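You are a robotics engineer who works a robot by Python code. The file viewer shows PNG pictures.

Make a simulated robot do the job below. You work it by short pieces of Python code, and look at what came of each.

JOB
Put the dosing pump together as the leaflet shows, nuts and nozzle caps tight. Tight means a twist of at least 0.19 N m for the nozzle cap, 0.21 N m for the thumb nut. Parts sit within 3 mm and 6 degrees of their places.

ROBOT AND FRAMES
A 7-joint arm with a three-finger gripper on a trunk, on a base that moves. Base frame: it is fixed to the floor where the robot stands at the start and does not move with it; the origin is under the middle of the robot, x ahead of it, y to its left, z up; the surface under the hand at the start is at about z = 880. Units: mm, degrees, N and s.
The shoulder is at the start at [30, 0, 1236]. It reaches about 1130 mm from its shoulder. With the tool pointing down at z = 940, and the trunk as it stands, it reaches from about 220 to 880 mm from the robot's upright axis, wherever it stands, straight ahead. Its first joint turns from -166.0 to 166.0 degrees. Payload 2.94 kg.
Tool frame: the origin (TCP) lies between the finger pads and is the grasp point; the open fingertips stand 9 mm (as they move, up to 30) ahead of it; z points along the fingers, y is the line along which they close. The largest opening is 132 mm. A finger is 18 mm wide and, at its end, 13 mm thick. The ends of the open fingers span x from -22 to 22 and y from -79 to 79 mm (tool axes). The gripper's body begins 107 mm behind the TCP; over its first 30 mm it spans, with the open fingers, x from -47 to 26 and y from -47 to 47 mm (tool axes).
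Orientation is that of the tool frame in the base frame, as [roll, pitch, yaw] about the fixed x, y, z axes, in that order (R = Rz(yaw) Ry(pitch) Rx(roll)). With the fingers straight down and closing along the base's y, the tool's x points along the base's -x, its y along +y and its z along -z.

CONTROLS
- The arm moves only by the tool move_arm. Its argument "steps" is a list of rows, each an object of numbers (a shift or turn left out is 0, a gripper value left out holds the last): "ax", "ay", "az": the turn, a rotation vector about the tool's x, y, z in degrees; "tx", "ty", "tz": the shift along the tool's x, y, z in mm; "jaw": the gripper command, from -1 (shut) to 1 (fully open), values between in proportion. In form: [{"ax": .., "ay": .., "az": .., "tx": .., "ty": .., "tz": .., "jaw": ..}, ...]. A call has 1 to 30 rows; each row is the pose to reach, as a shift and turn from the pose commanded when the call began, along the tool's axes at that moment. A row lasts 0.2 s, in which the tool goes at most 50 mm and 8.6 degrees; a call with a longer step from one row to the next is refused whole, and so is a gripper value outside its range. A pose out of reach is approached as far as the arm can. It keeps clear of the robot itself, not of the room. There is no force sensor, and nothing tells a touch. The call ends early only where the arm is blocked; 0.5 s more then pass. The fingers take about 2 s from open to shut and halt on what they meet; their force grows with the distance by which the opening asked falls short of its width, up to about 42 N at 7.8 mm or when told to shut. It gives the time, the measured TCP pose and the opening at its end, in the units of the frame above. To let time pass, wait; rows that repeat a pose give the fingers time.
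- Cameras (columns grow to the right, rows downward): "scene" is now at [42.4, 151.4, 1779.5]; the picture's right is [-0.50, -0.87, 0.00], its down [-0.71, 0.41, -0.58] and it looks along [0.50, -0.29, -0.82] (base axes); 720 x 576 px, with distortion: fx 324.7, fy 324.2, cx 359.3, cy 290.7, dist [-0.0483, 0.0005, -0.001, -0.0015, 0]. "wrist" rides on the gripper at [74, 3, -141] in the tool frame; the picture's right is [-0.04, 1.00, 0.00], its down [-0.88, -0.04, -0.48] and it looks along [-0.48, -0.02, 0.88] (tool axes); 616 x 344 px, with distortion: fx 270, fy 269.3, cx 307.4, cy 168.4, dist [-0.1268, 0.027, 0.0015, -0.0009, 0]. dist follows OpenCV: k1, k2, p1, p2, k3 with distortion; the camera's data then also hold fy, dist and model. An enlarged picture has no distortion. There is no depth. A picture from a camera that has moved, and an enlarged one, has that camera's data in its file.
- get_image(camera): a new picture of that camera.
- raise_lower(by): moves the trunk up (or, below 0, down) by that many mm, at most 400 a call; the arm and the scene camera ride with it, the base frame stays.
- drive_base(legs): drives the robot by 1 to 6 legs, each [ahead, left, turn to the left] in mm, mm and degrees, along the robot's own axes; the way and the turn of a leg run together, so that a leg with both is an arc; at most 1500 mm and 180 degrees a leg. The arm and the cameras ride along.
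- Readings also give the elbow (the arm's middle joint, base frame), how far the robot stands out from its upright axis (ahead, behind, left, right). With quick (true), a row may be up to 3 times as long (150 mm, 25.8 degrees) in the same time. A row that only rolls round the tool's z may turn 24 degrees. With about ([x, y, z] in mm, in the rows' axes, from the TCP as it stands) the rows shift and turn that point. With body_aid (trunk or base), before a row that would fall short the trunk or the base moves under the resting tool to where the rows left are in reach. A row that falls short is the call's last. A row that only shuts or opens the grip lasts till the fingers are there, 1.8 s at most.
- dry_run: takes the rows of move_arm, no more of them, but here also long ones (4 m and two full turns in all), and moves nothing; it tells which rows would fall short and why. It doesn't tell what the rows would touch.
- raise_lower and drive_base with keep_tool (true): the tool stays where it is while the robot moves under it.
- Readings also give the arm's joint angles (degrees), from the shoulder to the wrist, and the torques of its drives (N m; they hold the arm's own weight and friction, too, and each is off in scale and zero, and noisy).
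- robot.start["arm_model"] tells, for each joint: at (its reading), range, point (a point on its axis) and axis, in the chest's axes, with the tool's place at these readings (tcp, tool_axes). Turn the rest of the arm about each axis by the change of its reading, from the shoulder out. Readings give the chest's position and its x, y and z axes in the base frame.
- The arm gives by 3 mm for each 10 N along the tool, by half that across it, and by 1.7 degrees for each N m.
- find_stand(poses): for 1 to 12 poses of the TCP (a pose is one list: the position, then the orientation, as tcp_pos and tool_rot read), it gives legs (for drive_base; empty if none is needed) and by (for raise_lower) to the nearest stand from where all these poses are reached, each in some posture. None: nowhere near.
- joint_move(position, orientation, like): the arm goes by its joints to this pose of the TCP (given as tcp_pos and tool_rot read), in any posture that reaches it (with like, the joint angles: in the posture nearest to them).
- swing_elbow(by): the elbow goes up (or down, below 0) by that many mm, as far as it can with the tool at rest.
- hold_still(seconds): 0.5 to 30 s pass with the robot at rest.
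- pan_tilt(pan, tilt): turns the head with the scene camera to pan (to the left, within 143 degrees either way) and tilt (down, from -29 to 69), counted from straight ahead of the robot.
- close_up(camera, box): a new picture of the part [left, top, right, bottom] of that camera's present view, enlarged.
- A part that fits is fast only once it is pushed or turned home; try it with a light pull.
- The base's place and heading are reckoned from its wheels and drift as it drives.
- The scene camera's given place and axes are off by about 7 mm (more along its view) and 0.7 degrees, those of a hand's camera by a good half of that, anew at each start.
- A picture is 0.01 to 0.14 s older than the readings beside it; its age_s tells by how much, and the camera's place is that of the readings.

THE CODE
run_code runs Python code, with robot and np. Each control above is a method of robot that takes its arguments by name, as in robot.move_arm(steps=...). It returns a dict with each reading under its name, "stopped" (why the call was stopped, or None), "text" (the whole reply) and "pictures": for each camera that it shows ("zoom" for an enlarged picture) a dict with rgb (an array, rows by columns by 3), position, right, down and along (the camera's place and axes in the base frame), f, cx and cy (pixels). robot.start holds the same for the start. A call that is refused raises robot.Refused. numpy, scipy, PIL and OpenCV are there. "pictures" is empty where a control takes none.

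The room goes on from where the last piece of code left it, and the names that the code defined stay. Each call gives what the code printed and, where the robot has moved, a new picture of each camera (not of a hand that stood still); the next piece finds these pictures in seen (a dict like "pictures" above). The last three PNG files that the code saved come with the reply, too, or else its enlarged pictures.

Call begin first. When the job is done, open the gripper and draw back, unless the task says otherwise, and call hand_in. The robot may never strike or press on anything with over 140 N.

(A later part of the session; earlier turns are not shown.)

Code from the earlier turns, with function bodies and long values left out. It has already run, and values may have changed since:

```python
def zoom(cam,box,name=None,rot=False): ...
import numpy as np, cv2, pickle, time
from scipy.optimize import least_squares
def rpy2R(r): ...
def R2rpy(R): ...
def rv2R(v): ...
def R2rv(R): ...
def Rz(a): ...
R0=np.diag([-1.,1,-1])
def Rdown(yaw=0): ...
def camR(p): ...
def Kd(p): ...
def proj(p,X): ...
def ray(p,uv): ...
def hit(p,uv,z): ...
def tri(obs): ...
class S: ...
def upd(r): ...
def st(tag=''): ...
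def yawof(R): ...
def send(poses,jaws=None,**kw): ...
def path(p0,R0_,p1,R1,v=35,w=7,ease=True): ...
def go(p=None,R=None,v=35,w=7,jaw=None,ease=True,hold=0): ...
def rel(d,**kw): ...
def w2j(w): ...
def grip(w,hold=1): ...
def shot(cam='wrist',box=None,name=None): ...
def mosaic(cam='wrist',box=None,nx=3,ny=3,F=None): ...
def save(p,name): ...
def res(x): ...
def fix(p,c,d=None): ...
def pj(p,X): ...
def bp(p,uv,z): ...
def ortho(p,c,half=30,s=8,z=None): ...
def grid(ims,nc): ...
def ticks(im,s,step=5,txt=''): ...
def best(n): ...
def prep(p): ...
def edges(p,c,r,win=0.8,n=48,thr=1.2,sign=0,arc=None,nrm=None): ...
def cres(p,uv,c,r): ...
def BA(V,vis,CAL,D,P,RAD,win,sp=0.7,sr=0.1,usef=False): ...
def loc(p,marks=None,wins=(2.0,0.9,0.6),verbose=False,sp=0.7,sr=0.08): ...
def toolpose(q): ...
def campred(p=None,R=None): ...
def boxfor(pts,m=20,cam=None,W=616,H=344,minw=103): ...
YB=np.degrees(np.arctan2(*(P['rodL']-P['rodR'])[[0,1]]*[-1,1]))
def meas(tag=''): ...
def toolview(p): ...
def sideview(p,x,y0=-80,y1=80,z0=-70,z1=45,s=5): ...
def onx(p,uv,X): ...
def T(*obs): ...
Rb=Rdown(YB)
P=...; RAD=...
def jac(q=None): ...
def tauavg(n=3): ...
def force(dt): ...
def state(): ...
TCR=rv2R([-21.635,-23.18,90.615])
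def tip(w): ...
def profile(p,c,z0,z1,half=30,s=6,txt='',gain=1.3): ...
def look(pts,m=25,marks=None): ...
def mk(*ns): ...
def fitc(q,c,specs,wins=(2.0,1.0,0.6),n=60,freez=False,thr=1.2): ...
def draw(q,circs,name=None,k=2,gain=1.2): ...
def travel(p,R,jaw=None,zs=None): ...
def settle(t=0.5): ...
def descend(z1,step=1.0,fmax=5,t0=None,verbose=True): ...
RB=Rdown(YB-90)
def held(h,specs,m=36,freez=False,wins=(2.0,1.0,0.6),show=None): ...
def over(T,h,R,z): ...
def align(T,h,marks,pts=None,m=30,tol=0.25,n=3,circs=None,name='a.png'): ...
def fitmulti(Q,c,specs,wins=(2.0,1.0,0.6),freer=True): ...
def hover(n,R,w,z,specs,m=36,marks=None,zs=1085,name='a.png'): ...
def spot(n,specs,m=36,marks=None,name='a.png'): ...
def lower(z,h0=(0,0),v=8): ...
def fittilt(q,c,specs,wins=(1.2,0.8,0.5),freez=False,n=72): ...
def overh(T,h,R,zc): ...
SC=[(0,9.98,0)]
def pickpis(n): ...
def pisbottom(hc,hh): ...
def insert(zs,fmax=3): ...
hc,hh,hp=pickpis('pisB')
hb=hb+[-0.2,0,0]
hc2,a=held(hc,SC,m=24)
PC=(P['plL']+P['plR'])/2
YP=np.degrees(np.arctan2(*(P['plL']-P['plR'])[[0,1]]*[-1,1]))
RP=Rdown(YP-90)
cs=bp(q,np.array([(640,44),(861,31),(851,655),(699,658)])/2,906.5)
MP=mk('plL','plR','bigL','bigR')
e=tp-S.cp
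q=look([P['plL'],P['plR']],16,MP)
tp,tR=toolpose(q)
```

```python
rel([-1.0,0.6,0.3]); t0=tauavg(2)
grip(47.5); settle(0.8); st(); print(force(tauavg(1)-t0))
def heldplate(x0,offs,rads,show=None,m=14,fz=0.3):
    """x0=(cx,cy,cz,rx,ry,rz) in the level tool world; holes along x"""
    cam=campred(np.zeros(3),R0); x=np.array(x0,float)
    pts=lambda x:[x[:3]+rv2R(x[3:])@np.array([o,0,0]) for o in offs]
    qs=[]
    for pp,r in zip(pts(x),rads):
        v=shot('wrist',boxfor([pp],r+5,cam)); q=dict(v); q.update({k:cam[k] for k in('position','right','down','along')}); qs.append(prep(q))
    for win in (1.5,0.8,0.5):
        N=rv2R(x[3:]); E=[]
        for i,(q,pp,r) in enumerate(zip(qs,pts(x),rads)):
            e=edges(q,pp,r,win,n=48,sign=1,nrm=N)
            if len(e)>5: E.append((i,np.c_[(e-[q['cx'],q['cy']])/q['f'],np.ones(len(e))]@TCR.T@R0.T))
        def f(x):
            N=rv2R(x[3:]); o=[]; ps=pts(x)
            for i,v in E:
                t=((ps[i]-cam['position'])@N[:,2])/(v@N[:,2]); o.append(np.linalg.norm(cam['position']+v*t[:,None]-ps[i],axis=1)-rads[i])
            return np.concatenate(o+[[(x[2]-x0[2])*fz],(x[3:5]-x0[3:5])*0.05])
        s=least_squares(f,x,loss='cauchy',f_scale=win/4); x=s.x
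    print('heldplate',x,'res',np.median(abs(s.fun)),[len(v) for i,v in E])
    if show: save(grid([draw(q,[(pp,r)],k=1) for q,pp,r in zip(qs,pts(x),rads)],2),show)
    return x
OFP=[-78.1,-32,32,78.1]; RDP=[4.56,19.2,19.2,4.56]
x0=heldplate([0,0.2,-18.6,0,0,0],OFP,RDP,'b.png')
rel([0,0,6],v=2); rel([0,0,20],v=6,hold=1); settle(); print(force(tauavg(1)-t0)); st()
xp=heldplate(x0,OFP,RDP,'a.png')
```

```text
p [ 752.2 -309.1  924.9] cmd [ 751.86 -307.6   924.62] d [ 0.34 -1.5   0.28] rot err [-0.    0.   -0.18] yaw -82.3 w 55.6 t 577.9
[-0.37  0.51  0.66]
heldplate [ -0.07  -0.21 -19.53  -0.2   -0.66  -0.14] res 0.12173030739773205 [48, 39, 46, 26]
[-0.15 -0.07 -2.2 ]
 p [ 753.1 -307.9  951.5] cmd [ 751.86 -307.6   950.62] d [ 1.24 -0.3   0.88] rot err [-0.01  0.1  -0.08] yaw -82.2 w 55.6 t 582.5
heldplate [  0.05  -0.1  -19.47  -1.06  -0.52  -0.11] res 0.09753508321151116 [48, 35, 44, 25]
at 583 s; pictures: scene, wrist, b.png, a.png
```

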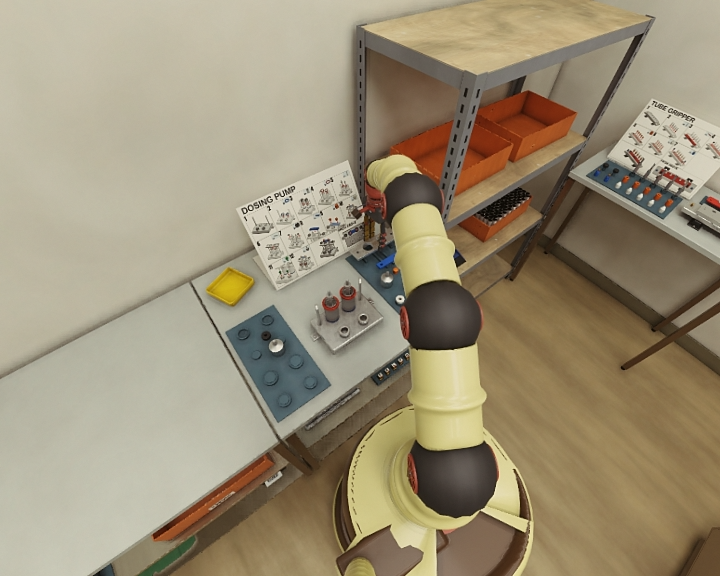

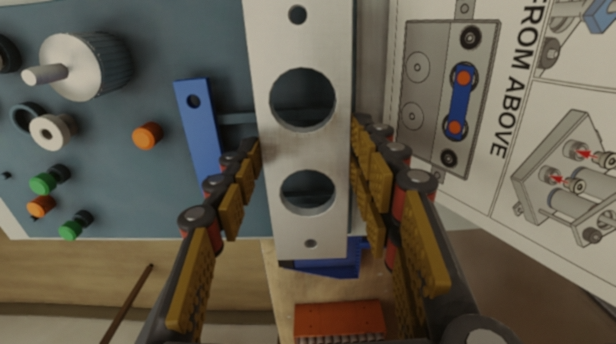

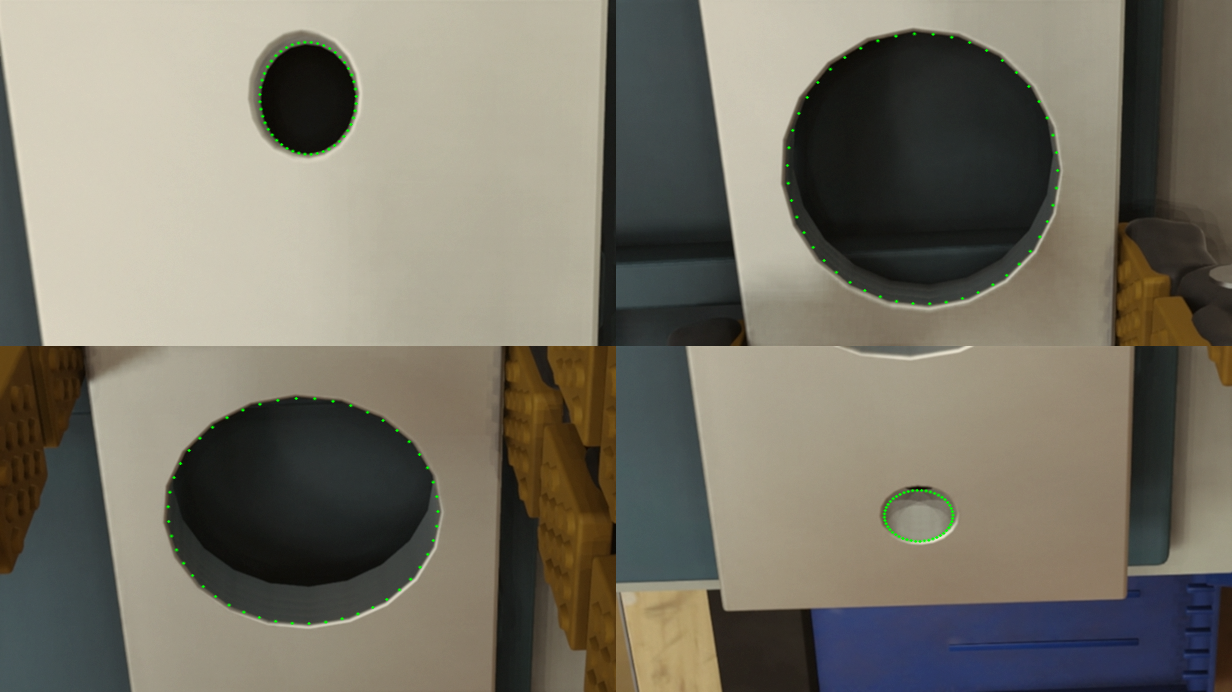

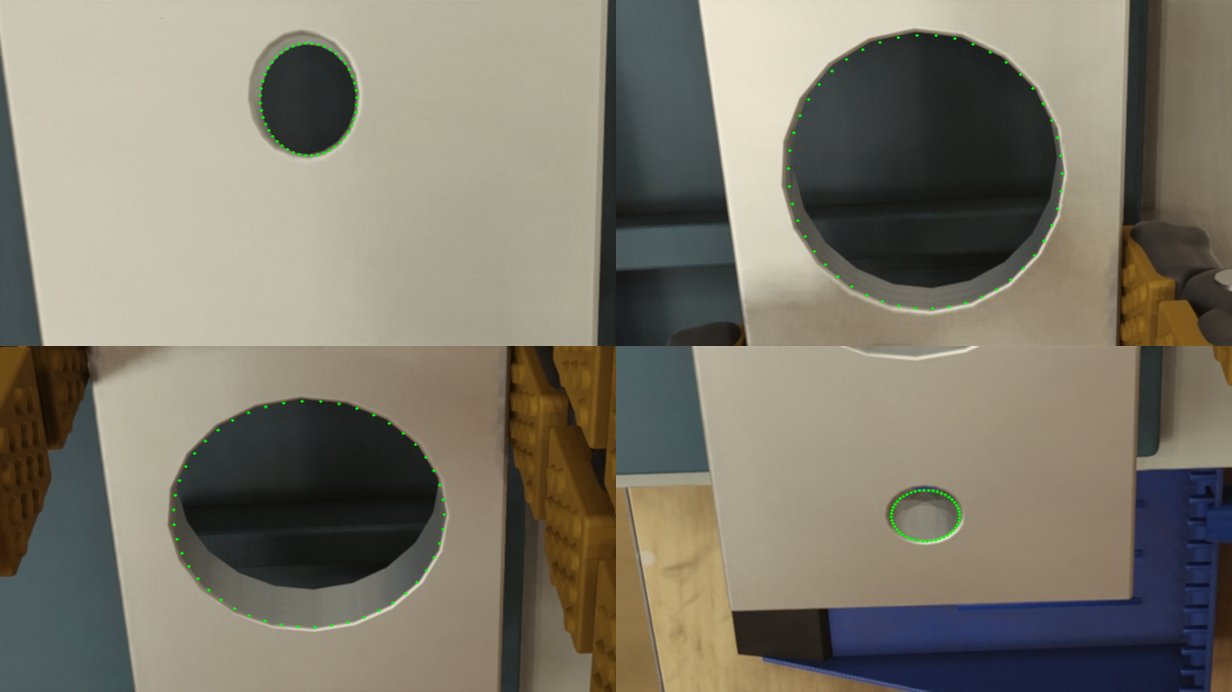

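```python
RC=(P['rodL']+P['rodR'])/2
hp_=R0@xp[:3]
RT=Rdown(YB-90-xp[5])
go([S.cp[0]-15,S.cp[1],1000],v=15); go([S.cp[0]-30,S.cp[1],1120],v=25)
go(over(RC,hp_,RT,1120),RT,v=25,hold=1); go(over(RC,hp_,RT,1090),v=10,hold=1); settle()
xp2=heldplate(xp,OFP,RDP)
def platepose(q,xp):
    tp,tR=toolpose(q); M=tR@R0; c=tp+M@xp[:3]; u=M@rv2R(xp[3:])[:,0]
    return c,u,np.degrees(np.arctan2(u[0],-u[1]))
def alignplate(T,yaw,xp,marks,pts,m=20,tol=0.4,toly=0.12,n=3,offs=(-78.1,78.1),r=4.5,name='a.png'):
    for i in range(n):
        settle(); q=look(pts,m,marks); c,u,y=platepose(q,xp); e=(np.array(T)-c)[:2]; ey=(yaw-y+90)%180-90
        print('centre',c,'err',e,'yaw err %.2f'%ey,'slope %.2f'%np.degrees(u[2]),q['nmark'])
        if (np.linalg.norm(e)<tol and abs(ey)<toly) or i==n-1: break
        go(S.cp+[e[0],e[1],0],Rz(ey)@S.cR)
    print(q.get('fit')); draw(q,[(P[a],RAD[k],0) for a,k,s in marks]+[(c+u*o,r,1) for o in offs],name); return q
q=alignplate(RC,YB,xp,mk('portL','portR','rL','rR','rodL','rodR'),[P['rodL'],P['rodR'],P['portL'],P['portR']],m=16,n=1)
```

```text
heldplate [ -0.72  -0.08 -17.39  -2.6    0.53   0.11] res 0.12028693239581045 [29, 48, 36, 35]
centre [ 563.21  -66.89 1072.6 ] err [-0.59 -0.73] yaw err 0.23 slope 0.62 6
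{'portL:port_i': (35, 0.18), 'portL:port_o': (33, 0.22), 'portR:port_i': (25, 0.33), 'portR:port_o': (16, 0.17), 'rodL:rod': (25, 0.18), 'rL:r_o': (19, 0.24)}
at 593 s; pictures: scene, wrist, a.png
```

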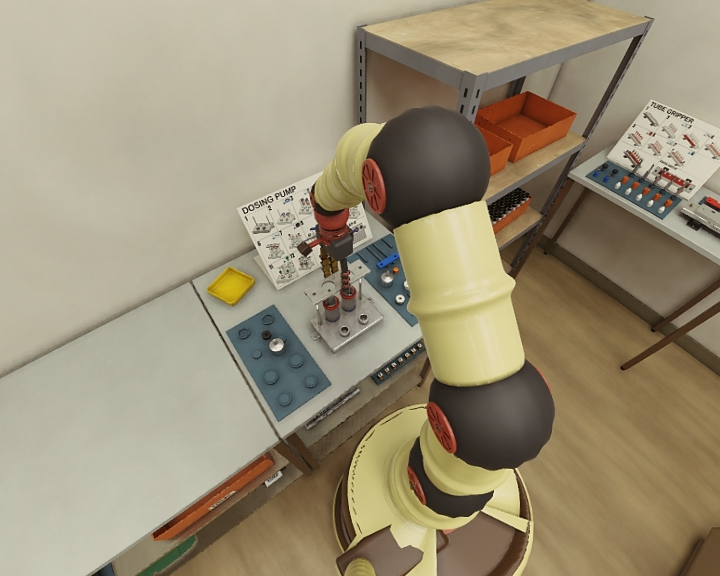

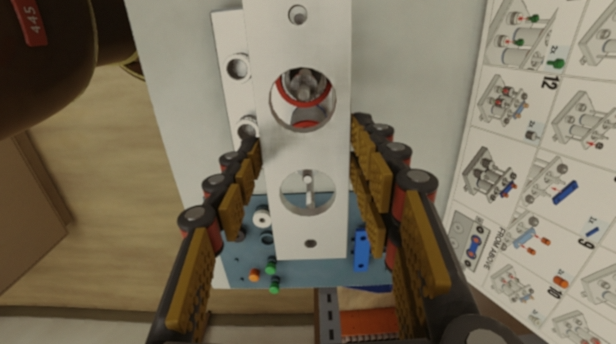

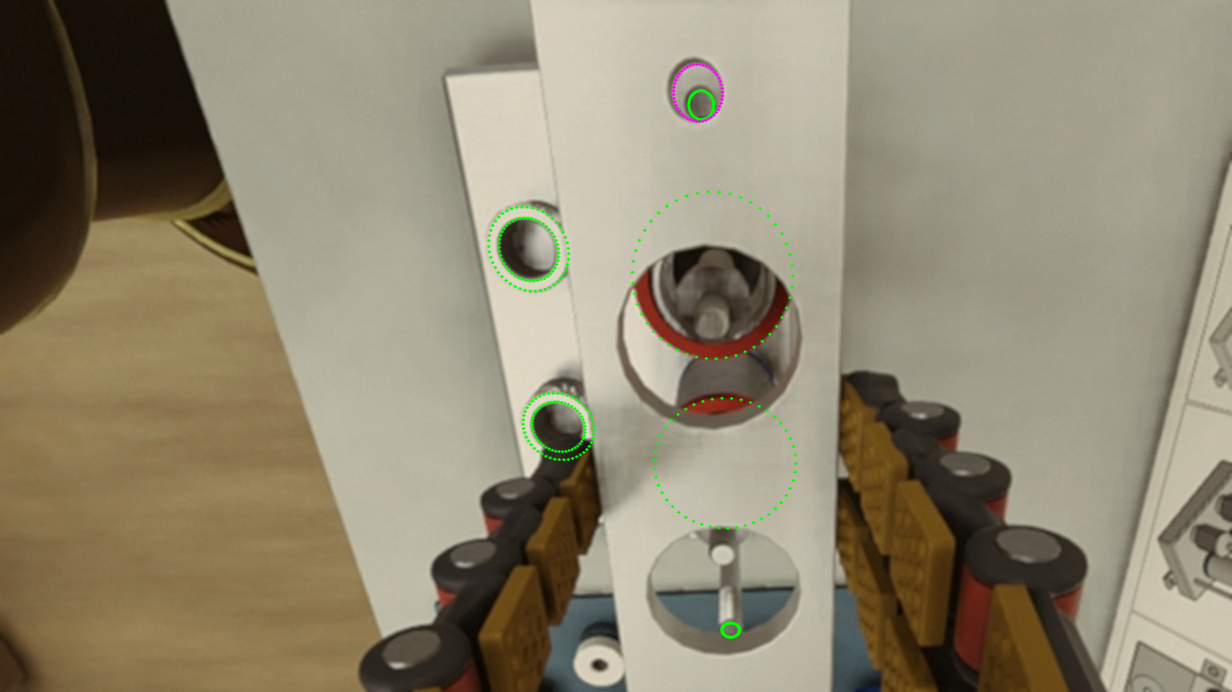

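```python
go(S.cp+[-0.5,-0.6,0],Rz(0.15)@S.cR)
f=insert([(1058,4)],fmax=2)
MPL=mk('portL','portR','rL','rodL')
q=alignplate(RC,YB,xp,MPL,[P['rodL'],P['bR'],P['portL'],P['portR']],m=16,n=3)
shot('wrist',boxfor([P['rodL']],8),'b.png');
```

```text
[(1086.0, -0.2, -0.1, 0.2), (1082.0, -0.2, -0.3, -0.1), (1078.0, -0.1, -0.3, -0.1), (1074.0, 0.0, 0.0, -0.3), (1070.0, -0.1, -0.1, 0.6), (1066.0, -0.0, 0.0, -0.1), (1062.0, -0.2, -0.1, 0.1), (1058.0, 0.0, 0.0, -0.2)]
centre [ 561.61  -67.6  1038.95] err [ 1.01 -0.02] yaw err -0.30 slope 0.54 6
centre [ 562.23  -68.07 1039.76] err [0.39 0.45] yaw err -0.25 slope 0.56 6
centre [ 562.75  -67.3  1039.31] err [-0.12 -0.32] yaw err 0.24 slope 0.67 6
{'portL:port_i': (31, 0.07), 'portL:port_o': (40, 0.13), 'portR:port_i': (23, 0.35), 'portR:port_o': (24, 0.19), 'rodL:rod': (40, 0.11), 'rL:r_o': (18, 0.12)}
at 606 s; pictures: scene, wrist, a.png, b.png
```

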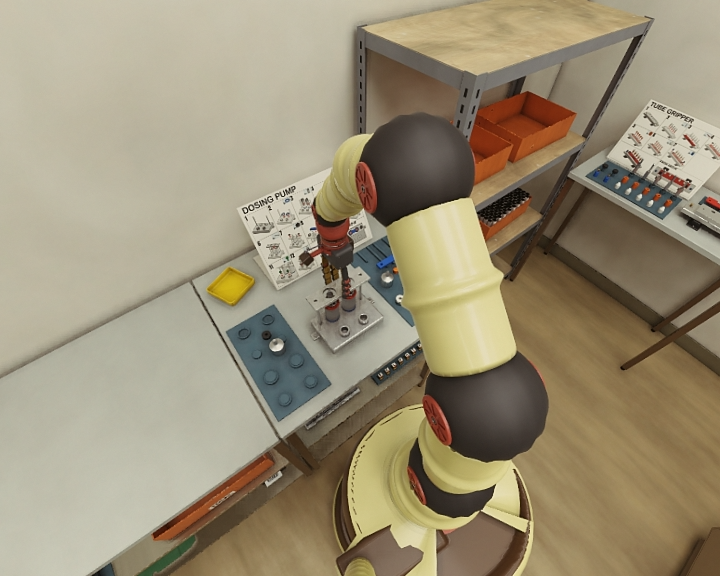

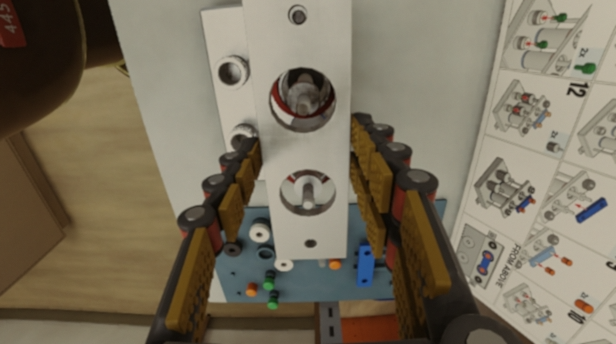

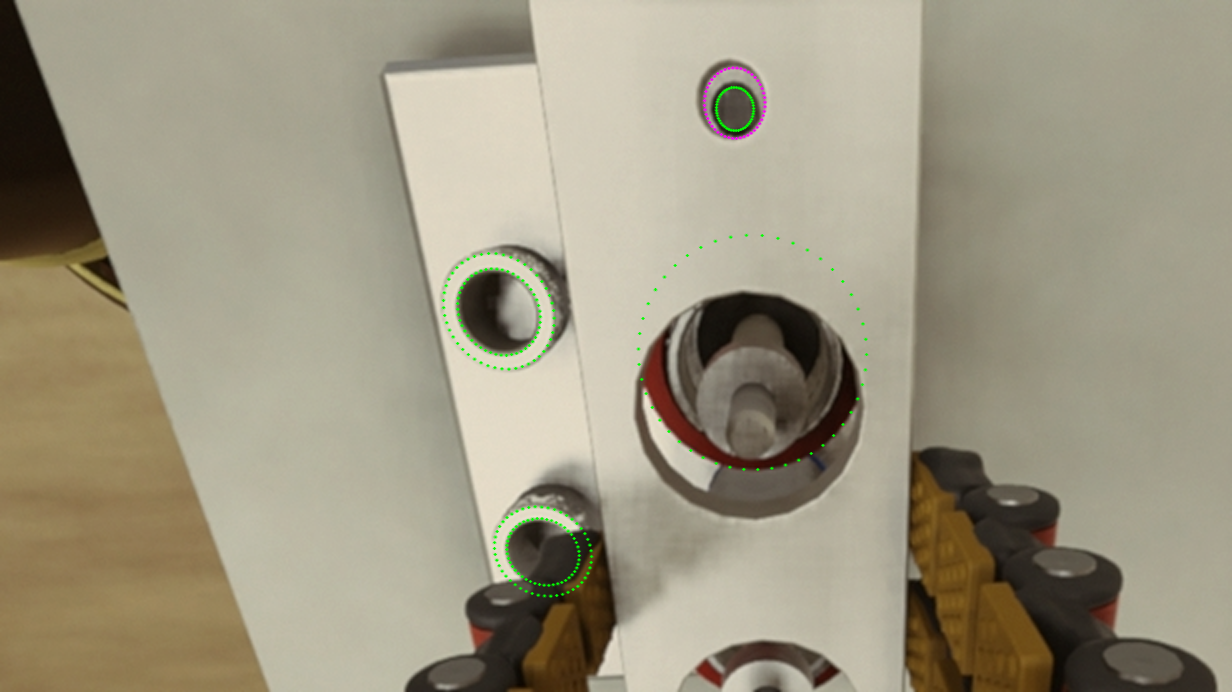

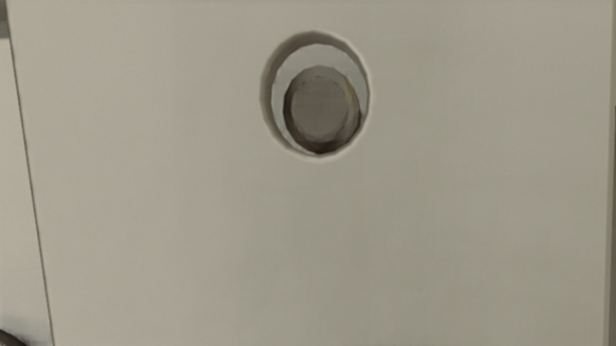

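```python
go(S.cp+[0,-0.3,0],Rz(0.1)@S.cR)
f=insert([(1046,1.0),(1028,2),(1015,1.0)],fmax=5)
q=look([P['rodL'],P['bR'],P['portL'],P['portR']],16,mk('portL','rodL','portR')); print(platepose(q,xp),toolpose(q)[0]); draw(q,[],'a.png'); st()
```

```text
[(1057.0, -0.0, -0.1, -0.6), (1056.0, 0.0, 0.3, -0.5), (1055.0, 0.4, -0.1, -0.5), (1054.0, 0.3, 0.0, -0.8), (1053.0, 0.1, 0.1, -0.5), (1052.0, -0.7, -0.1, 0.8), (1051.0, -2.0, -0.1, 3.3), (1050.0, -1.9, -0.6, 4.8), (1049.0, -2.3, -0.3, 4.8), (1048.0, -0.8, -0.0, 3.5), (1047.0, -0.5, 0.3, 4.8), (1046.0, -0.8, 0.0, 4.5)]
[(1044.0, -0.6, 0.3, 3.9), (1042.0, 0.1, -0.1, -0.6), (1040.0, -1.9, 1.4, 0.0), (1038.0, -3.3, -1.0, 0.2), (1036.0, -2.6, 0.0, -0.4), (1034.0, -2.4, 1.4, -0.4), (1032.0, -3.4, -0.9, -0.2), (1030.0, -2.6, 0.6, -0.3), (1028.0, -2.5, 1.1, 0.1)]
[(1027.0, -2.2, 1.3, 0.2), (1026.0, -1.9, 1.0, -1.2), (1025.0, -2.4, 0.6, 0.1), (1024.0, -3.1, 1.2, 2.6), (1023.0, -3.7, 1.0, 4.3), (1022.0, -3.8, 0.9, 5.0), (1021.0, -4.7, 0.4, 7.7)]
(array([ 563.91,  -67.95, 1006.33]), array([ 0.14, -0.99,  0.01]), np.float64(7.939490425925246)) [ 564.03  -67.79 1025.8 ]
 p [ 563.7  -68.1 1025.5] cmd [ 563.62  -68.04 1021.  ] d [ 0.08 -0.06  4.5 ] rot err [-0.35  0.36  0.23] yaw -82.0 w 55.6 t 634.5
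at 635 s; pictures: scene, wrist, a.png
```

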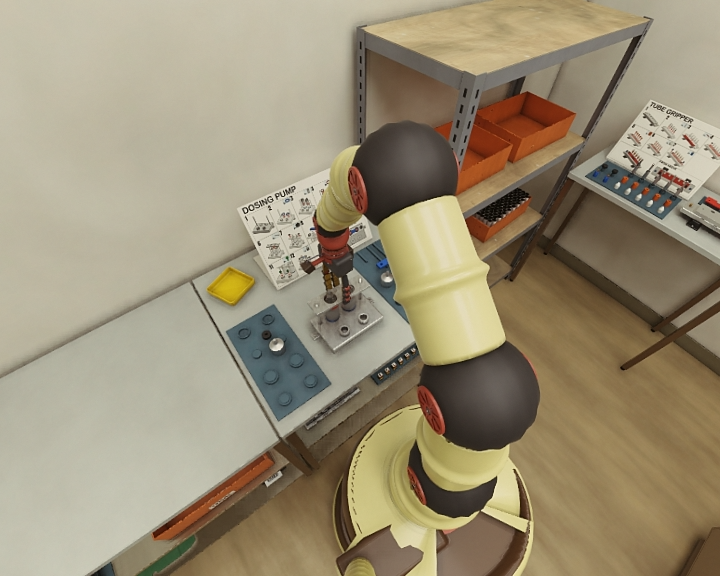

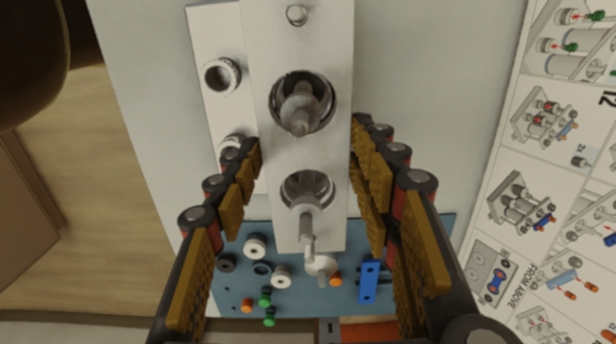

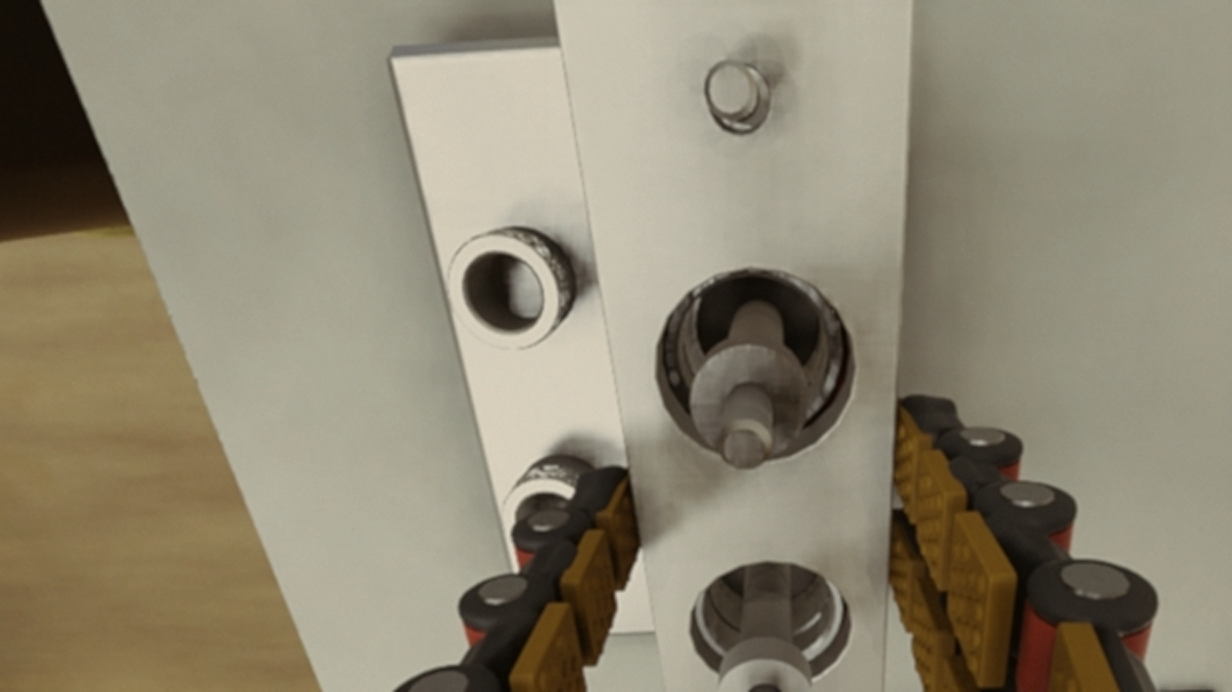

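```python
rel([-1.2,0.2,3.5]); print(force(tauavg(2)-S.t0))
shot('scene',[295,255,385,327],'b.png')
v=shot('wrist',[200,0,420,123]); v2=shot('wrist',[200,150,420,273]); save(grid([v['rgb'],v2['rgb']],1),'a.png')
cam=campred(np.zeros(3),R0)
for vv in (v,v2): vv.update({k:cam[k] for k in('position','right','down','along')})
print(pj(v2,[[95,27.8,-19],[95,-27.8,-19]]))
```

```text
[-0.53 -0.48  2.5 ]
[[406.58 296.27]
 [218.69 302.06]]
at 636 s; pictures: scene, wrist, b.png, a.png
```

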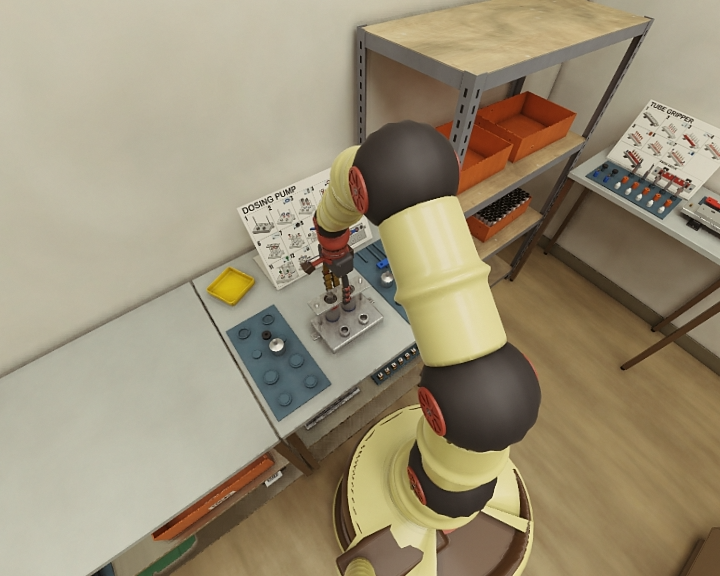

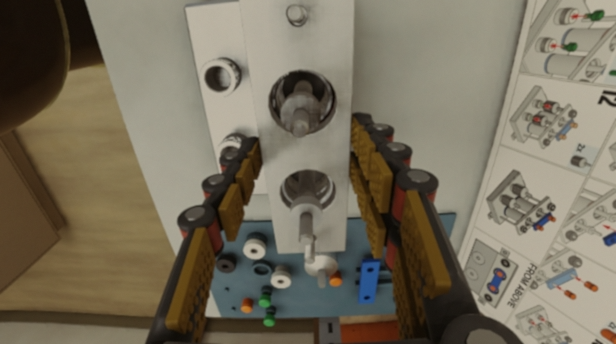

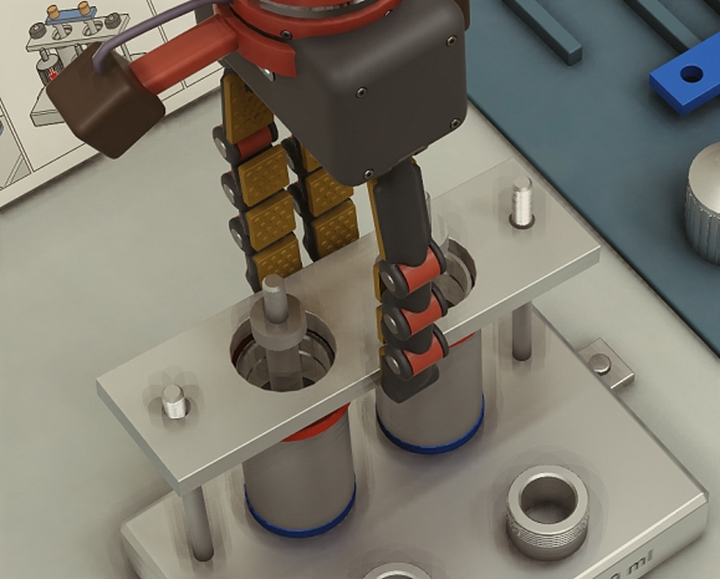

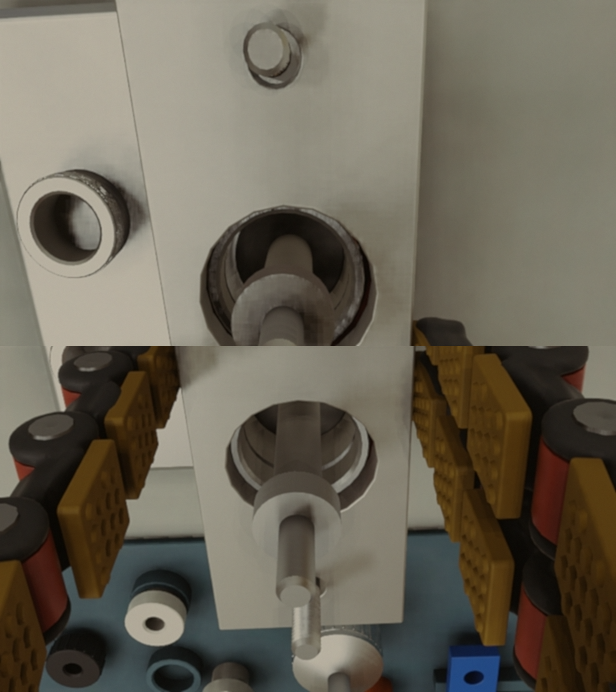

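```python
t0=S.t0.copy(); piv=np.array([0,0,24.5]); c=S.cp+S.cR@piv; Rs=S.cR.copy(); ax=Rs[:,1]
for k in range(1,5):
    Rn=rv2R(-ax*4.2*k/4)@Rs; cc=c+[0,0,-0.6*k]
    go(cc-Rn@piv,Rn); f=force(tauavg(1)-t0); print(k,f,S.tau-t0)
    assert np.linalg.norm(f)<12
f=descend(1016,step=1.0,fmax=7,t0=t0)
q=look([P['rodL'],P['bR'],P['portL'],P['portR']],16,mk('portL','rodL')); print(toolpose(q)[0]); draw(q,[],'a.png'); st()
shot('scene',[295,255,385,327],'b.png');
```

```text
1 [ 0.7  -0.22  0.55] [ 0.34 -0.32  0.75  1.7   0.14  0.01 -0.01]
2 [ 0.43 -0.22 -1.09] [-0.32 -0.8  -0.25  0.39 -0.05  0.04  0.03]
3 [ 0.26  0.4  -0.06] [ 0.17 -0.66  0.42  0.79 -0.1  -0.06  0.01]
4 [ 1.16  0.77 -0.03] [ 0.68 -0.42  0.69  1.43 -0.09  0.17  0.09]
[(1021.0, 0.9, 0.3, 2.9), (1020.0, 1.1, 0.0, 3.1), (1019.0, 0.7, -0.3, 5.3), (1018.0, -0.6, 0.4, 5.5), (1017.0, -1.6, 1.9, 8.1)]
[ 563.13  -66.14 1021.65]
 p [ 562.1  -68.  1021.3] cmd [ 562.18  -66.06 1017.03] d [-0.08 -1.94  4.27] rot err [-0.4  -0.05  0.04] yaw -82.2 w 55.6 t 645.4
at 645 s; pictures: scene, wrist, a.png, b.png
```

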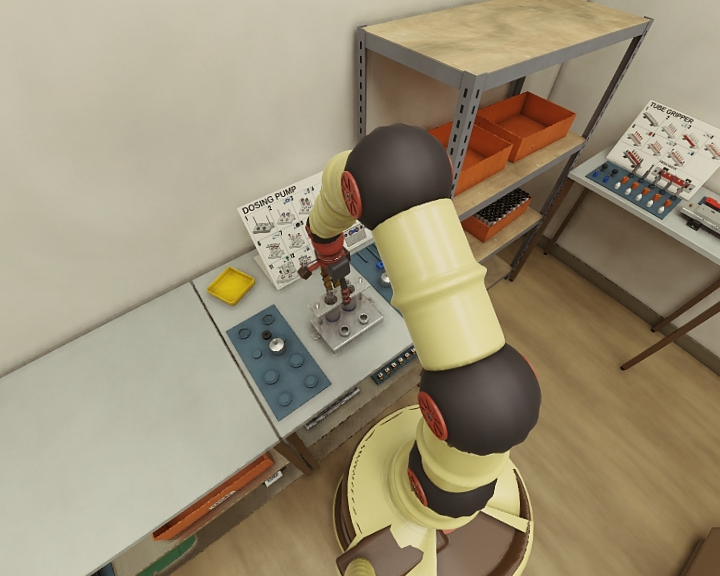

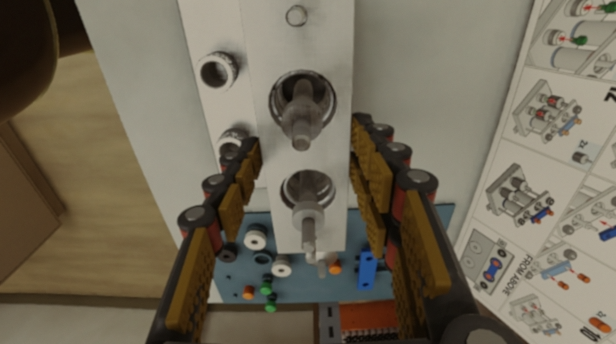

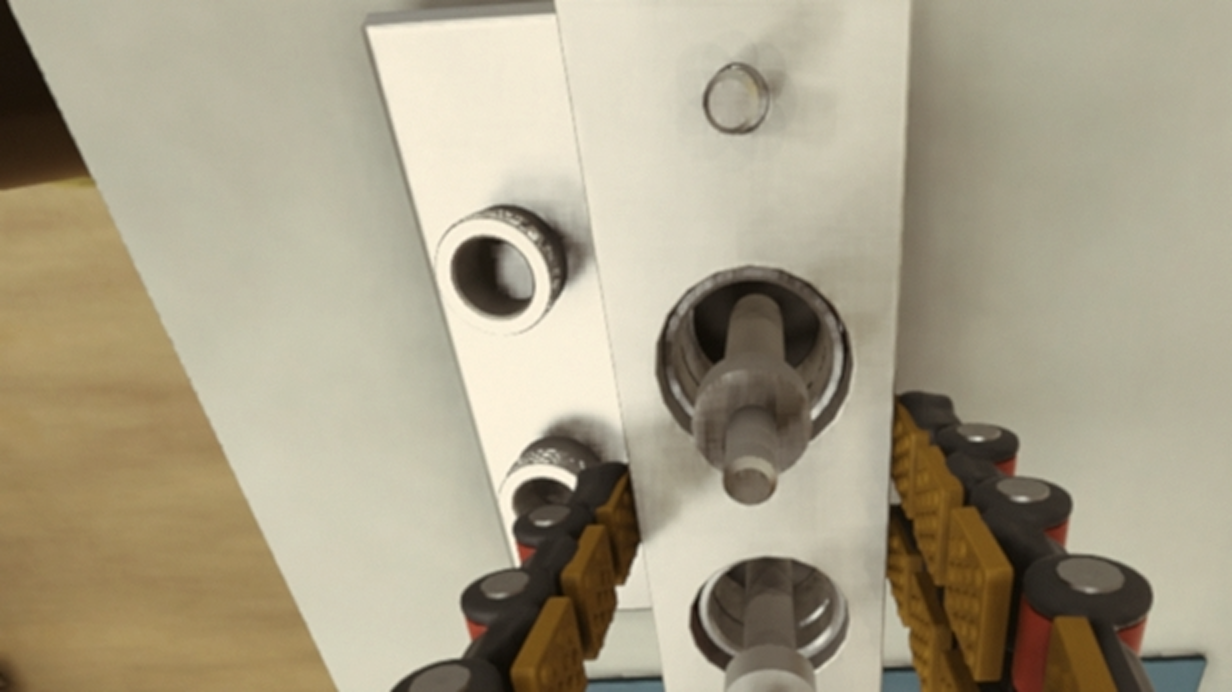

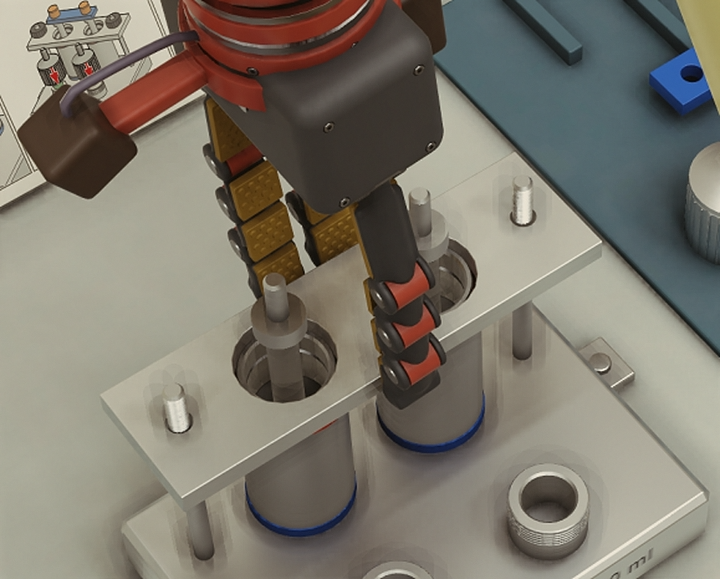

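```python
rel([0.3,-0.3,3.5]); grip(68); settle(0.6); rel([0,0,20],v=8); go([S.cp[0],S.cp[1],1110],v=20)
Q=[]
for p,R in [([RC[0]-45,RC[1]-6,1100],Rb),([RC[0]-110,RC[1]-15,1085],Rb@rv2R([0,-15,0]))]:
    go(p,R,jaw=1,hold=1); settle()
    q=look([RC+[0,90,-20],RC+[0,-90,-20],P['portL'],P['portR']],25,mk('portL','portR','rodL','rodR')); Q.append(q); print(toolpose(q)[0]-S.cp,q['fit'])
U=(P['rodL']-P['rodR']); U/=np.linalg.norm(U); W_=np.array([U[1],-U[0],0])
def drawpts(q,pts,name=None,k=2,im=None):
    im=draw(q,[],k=k) if im is None else im
    for u in pj(q,np.array(pts)):
        u=(u+0.5)*k-0.5; cv2.circle(im,(int(u[0]*16),int(u[1]*16)),20,(0,255,0),-1,cv2.LINE_AA,4)
    if name: save(im,name)
    return im
def rect(c,a,b,n=20):
    s=np.linspace(-1,1,n)[:,None]
    return np.vstack([c+U*a*s+W_*b,c+U*a*s-W_*b,c+W_*b*s[::3]+U*a,c+W_*b*s[::3]-U*a])
for q,n in zip(Q,'ab'): drawpts(q,rect(np.r_[RC[:2],1002.0],95.3,27.9),n+'.png')
```

```text
[-0.8   0.48  0.37] {'portL:port_i': (24, 0.05), 'portL:port_o': (38, 0.11), 'portR:port_i': (27, 0.08), 'portR:port_o': (39, 0.05), 'rodL:rod': (33, 0.1), 'rodR:rod': (29, 0.14)}
[-1.12 -0.98  0.43] {'portL:port_i': (21, 0.04), 'portL:port_o': (37, 0.17), 'portR:port_i': (24, 0.04), 'portR:port_o': (39, 0.14), 'rodL:rod': (14, 0.27), 'rodR:rod': (16, 0.13)}
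at 658 s; pictures: scene, wrist, a.png, b.png
```

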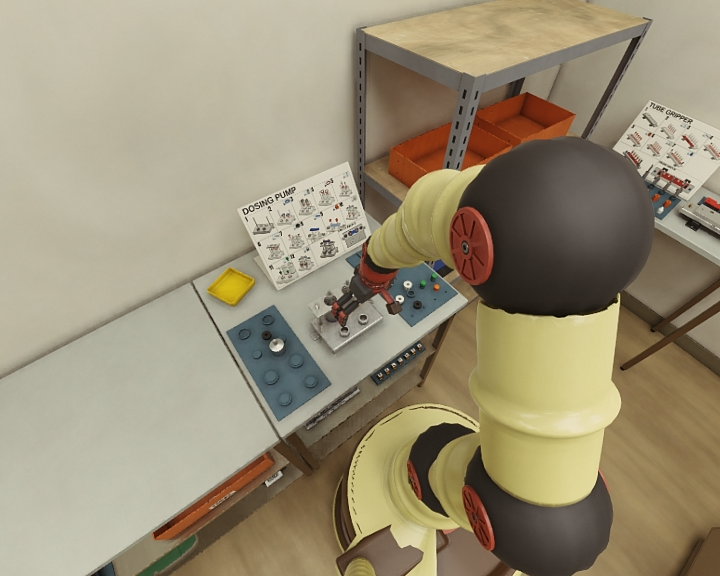

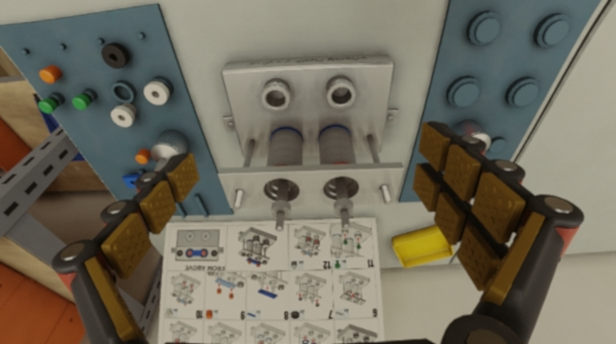

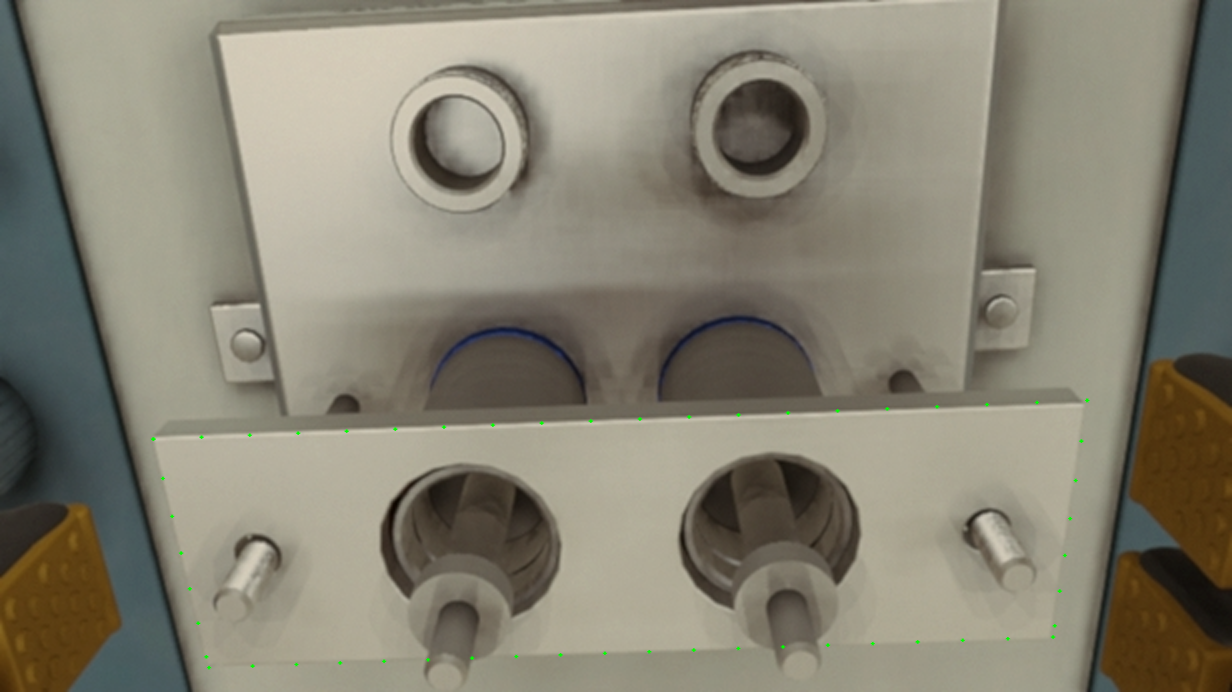

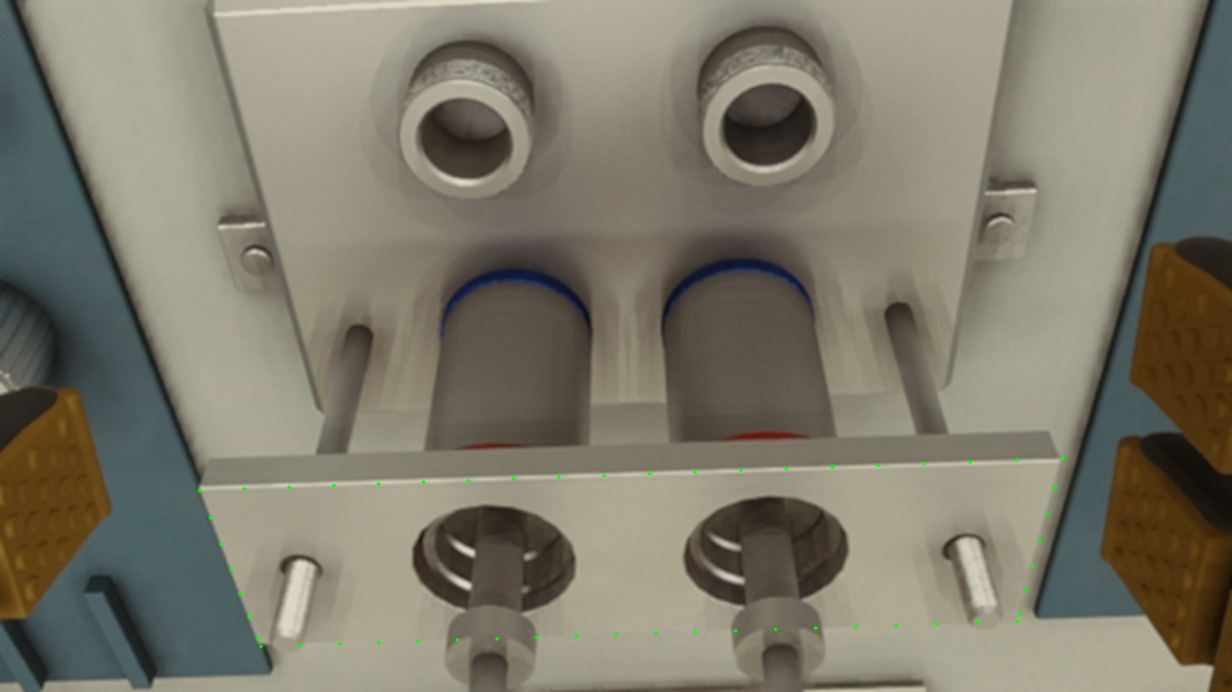

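```python
SN=[(0,RAD['nut_i'],1),(0,RAD['nut_o'],0)]
go([S.cp[0],S.cp[1],1110],Rb)
ok=hover('nutL',Rb,40,960,SN,m=24,zs=1110,name='b.png'); assert ok
lower(917,(-0.4,0.3)); ok=spot('nutL',SN,m=20,name='a.png')
save(profile(S.q_,S.c,865,925,s=10,half=25),'c.png')
```

```text
nutL at [605.11 172.05 902.4 ] moved [0.46 0.35 0.  ] [(60, 0.04, 0.13), (54, 0.08, 0.31)] true-cmd [0.15 0.64 2.01] in tool [-0.32 -0.36 59.61]
nutL at [604.43 171.36 902.4 ] moved [-0.22 -0.34  0.  ] [(56, 0.03, 0.16), (54, -0.03, 0.26)] true-cmd [-0.1   0.34  0.45] in tool [ 0.12 -0.01 15.05]
at 669 s; pictures: scene, wrist, b.png, a.png, c.png
```

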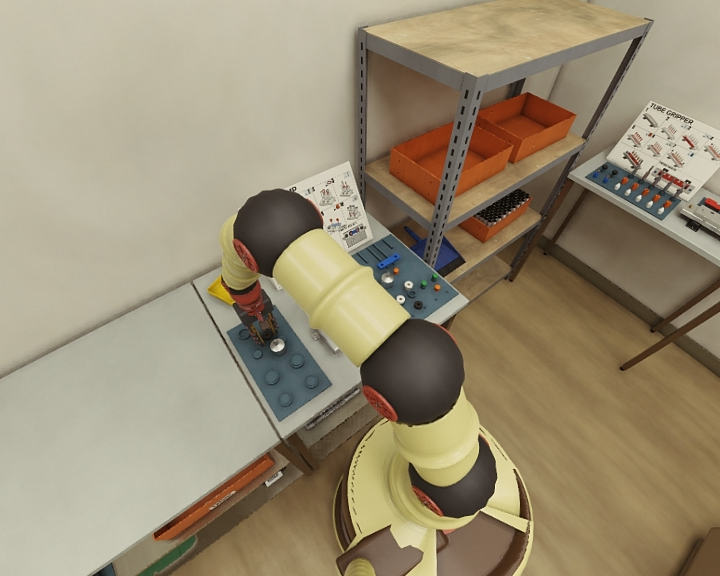

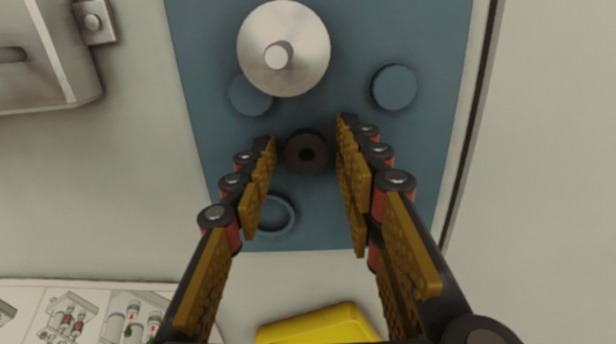

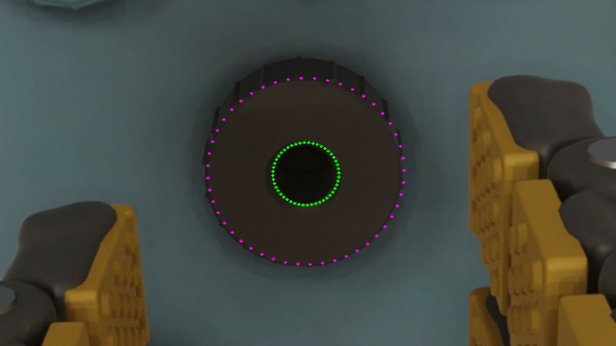

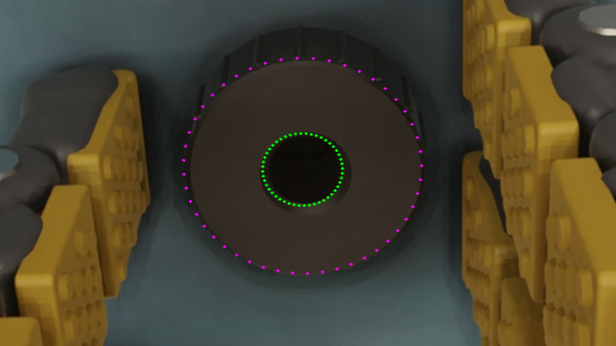

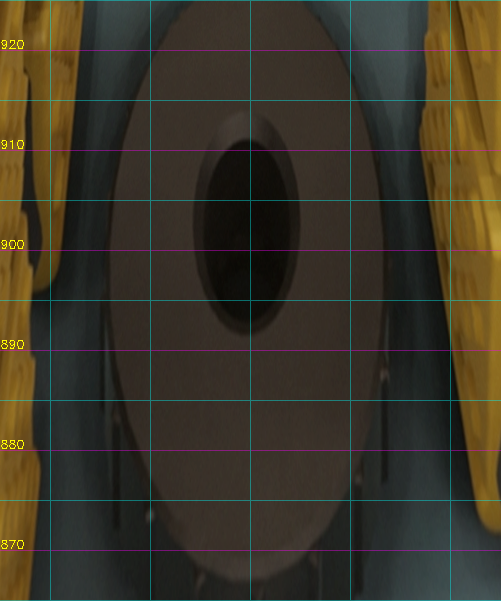

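```python
h=S.h.copy(); h[2]-=S.e[2]/2
grip(22); settle(0.8); st(); rel([0,0,15],v=6); go([S.cp[0],S.cp[1],1100])
go([660,40,1100],Rdown(YB+120),hold=1); settle()
SN2=[(0,RAD['nut_i'],1),(0.3,14.0,1,(-75,75))]
h,_=held(h,SN2,m=16,show='a.png'); held(h,SN2[:1],m=16); held(h,SN2[1:],m=16)
shot('scene',[250,215,350,295],'b.png'); st()
```

```text
p [603.6 170.9 918.6] cmd [604.66 171.03 917.  ] d [-1.06 -0.13  1.6 ] rot err [-0.01  0.1  -0.16] yaw 7.8 w 26.2 t 670.9
held [ 1.06  0.06 14.82] [(34, 0.24, 0.26), (54, 0.05, 0.07)]
held [ 0.06 -0.65 14.82] [(33, 0.08, 0.14)]
held [ 1.04  0.04 14.82] [(55, -0.01, 0.03)]
 p [ 660.4   39.5 1101. ] cmd [ 660.   40. 1100.] d [ 0.4 -0.5  1. ] rot err [-0.    0.    0.24] yaw 128.2 w 26.2 t 680.4
at 680 s; pictures: scene, wrist, a.png, b.png
```

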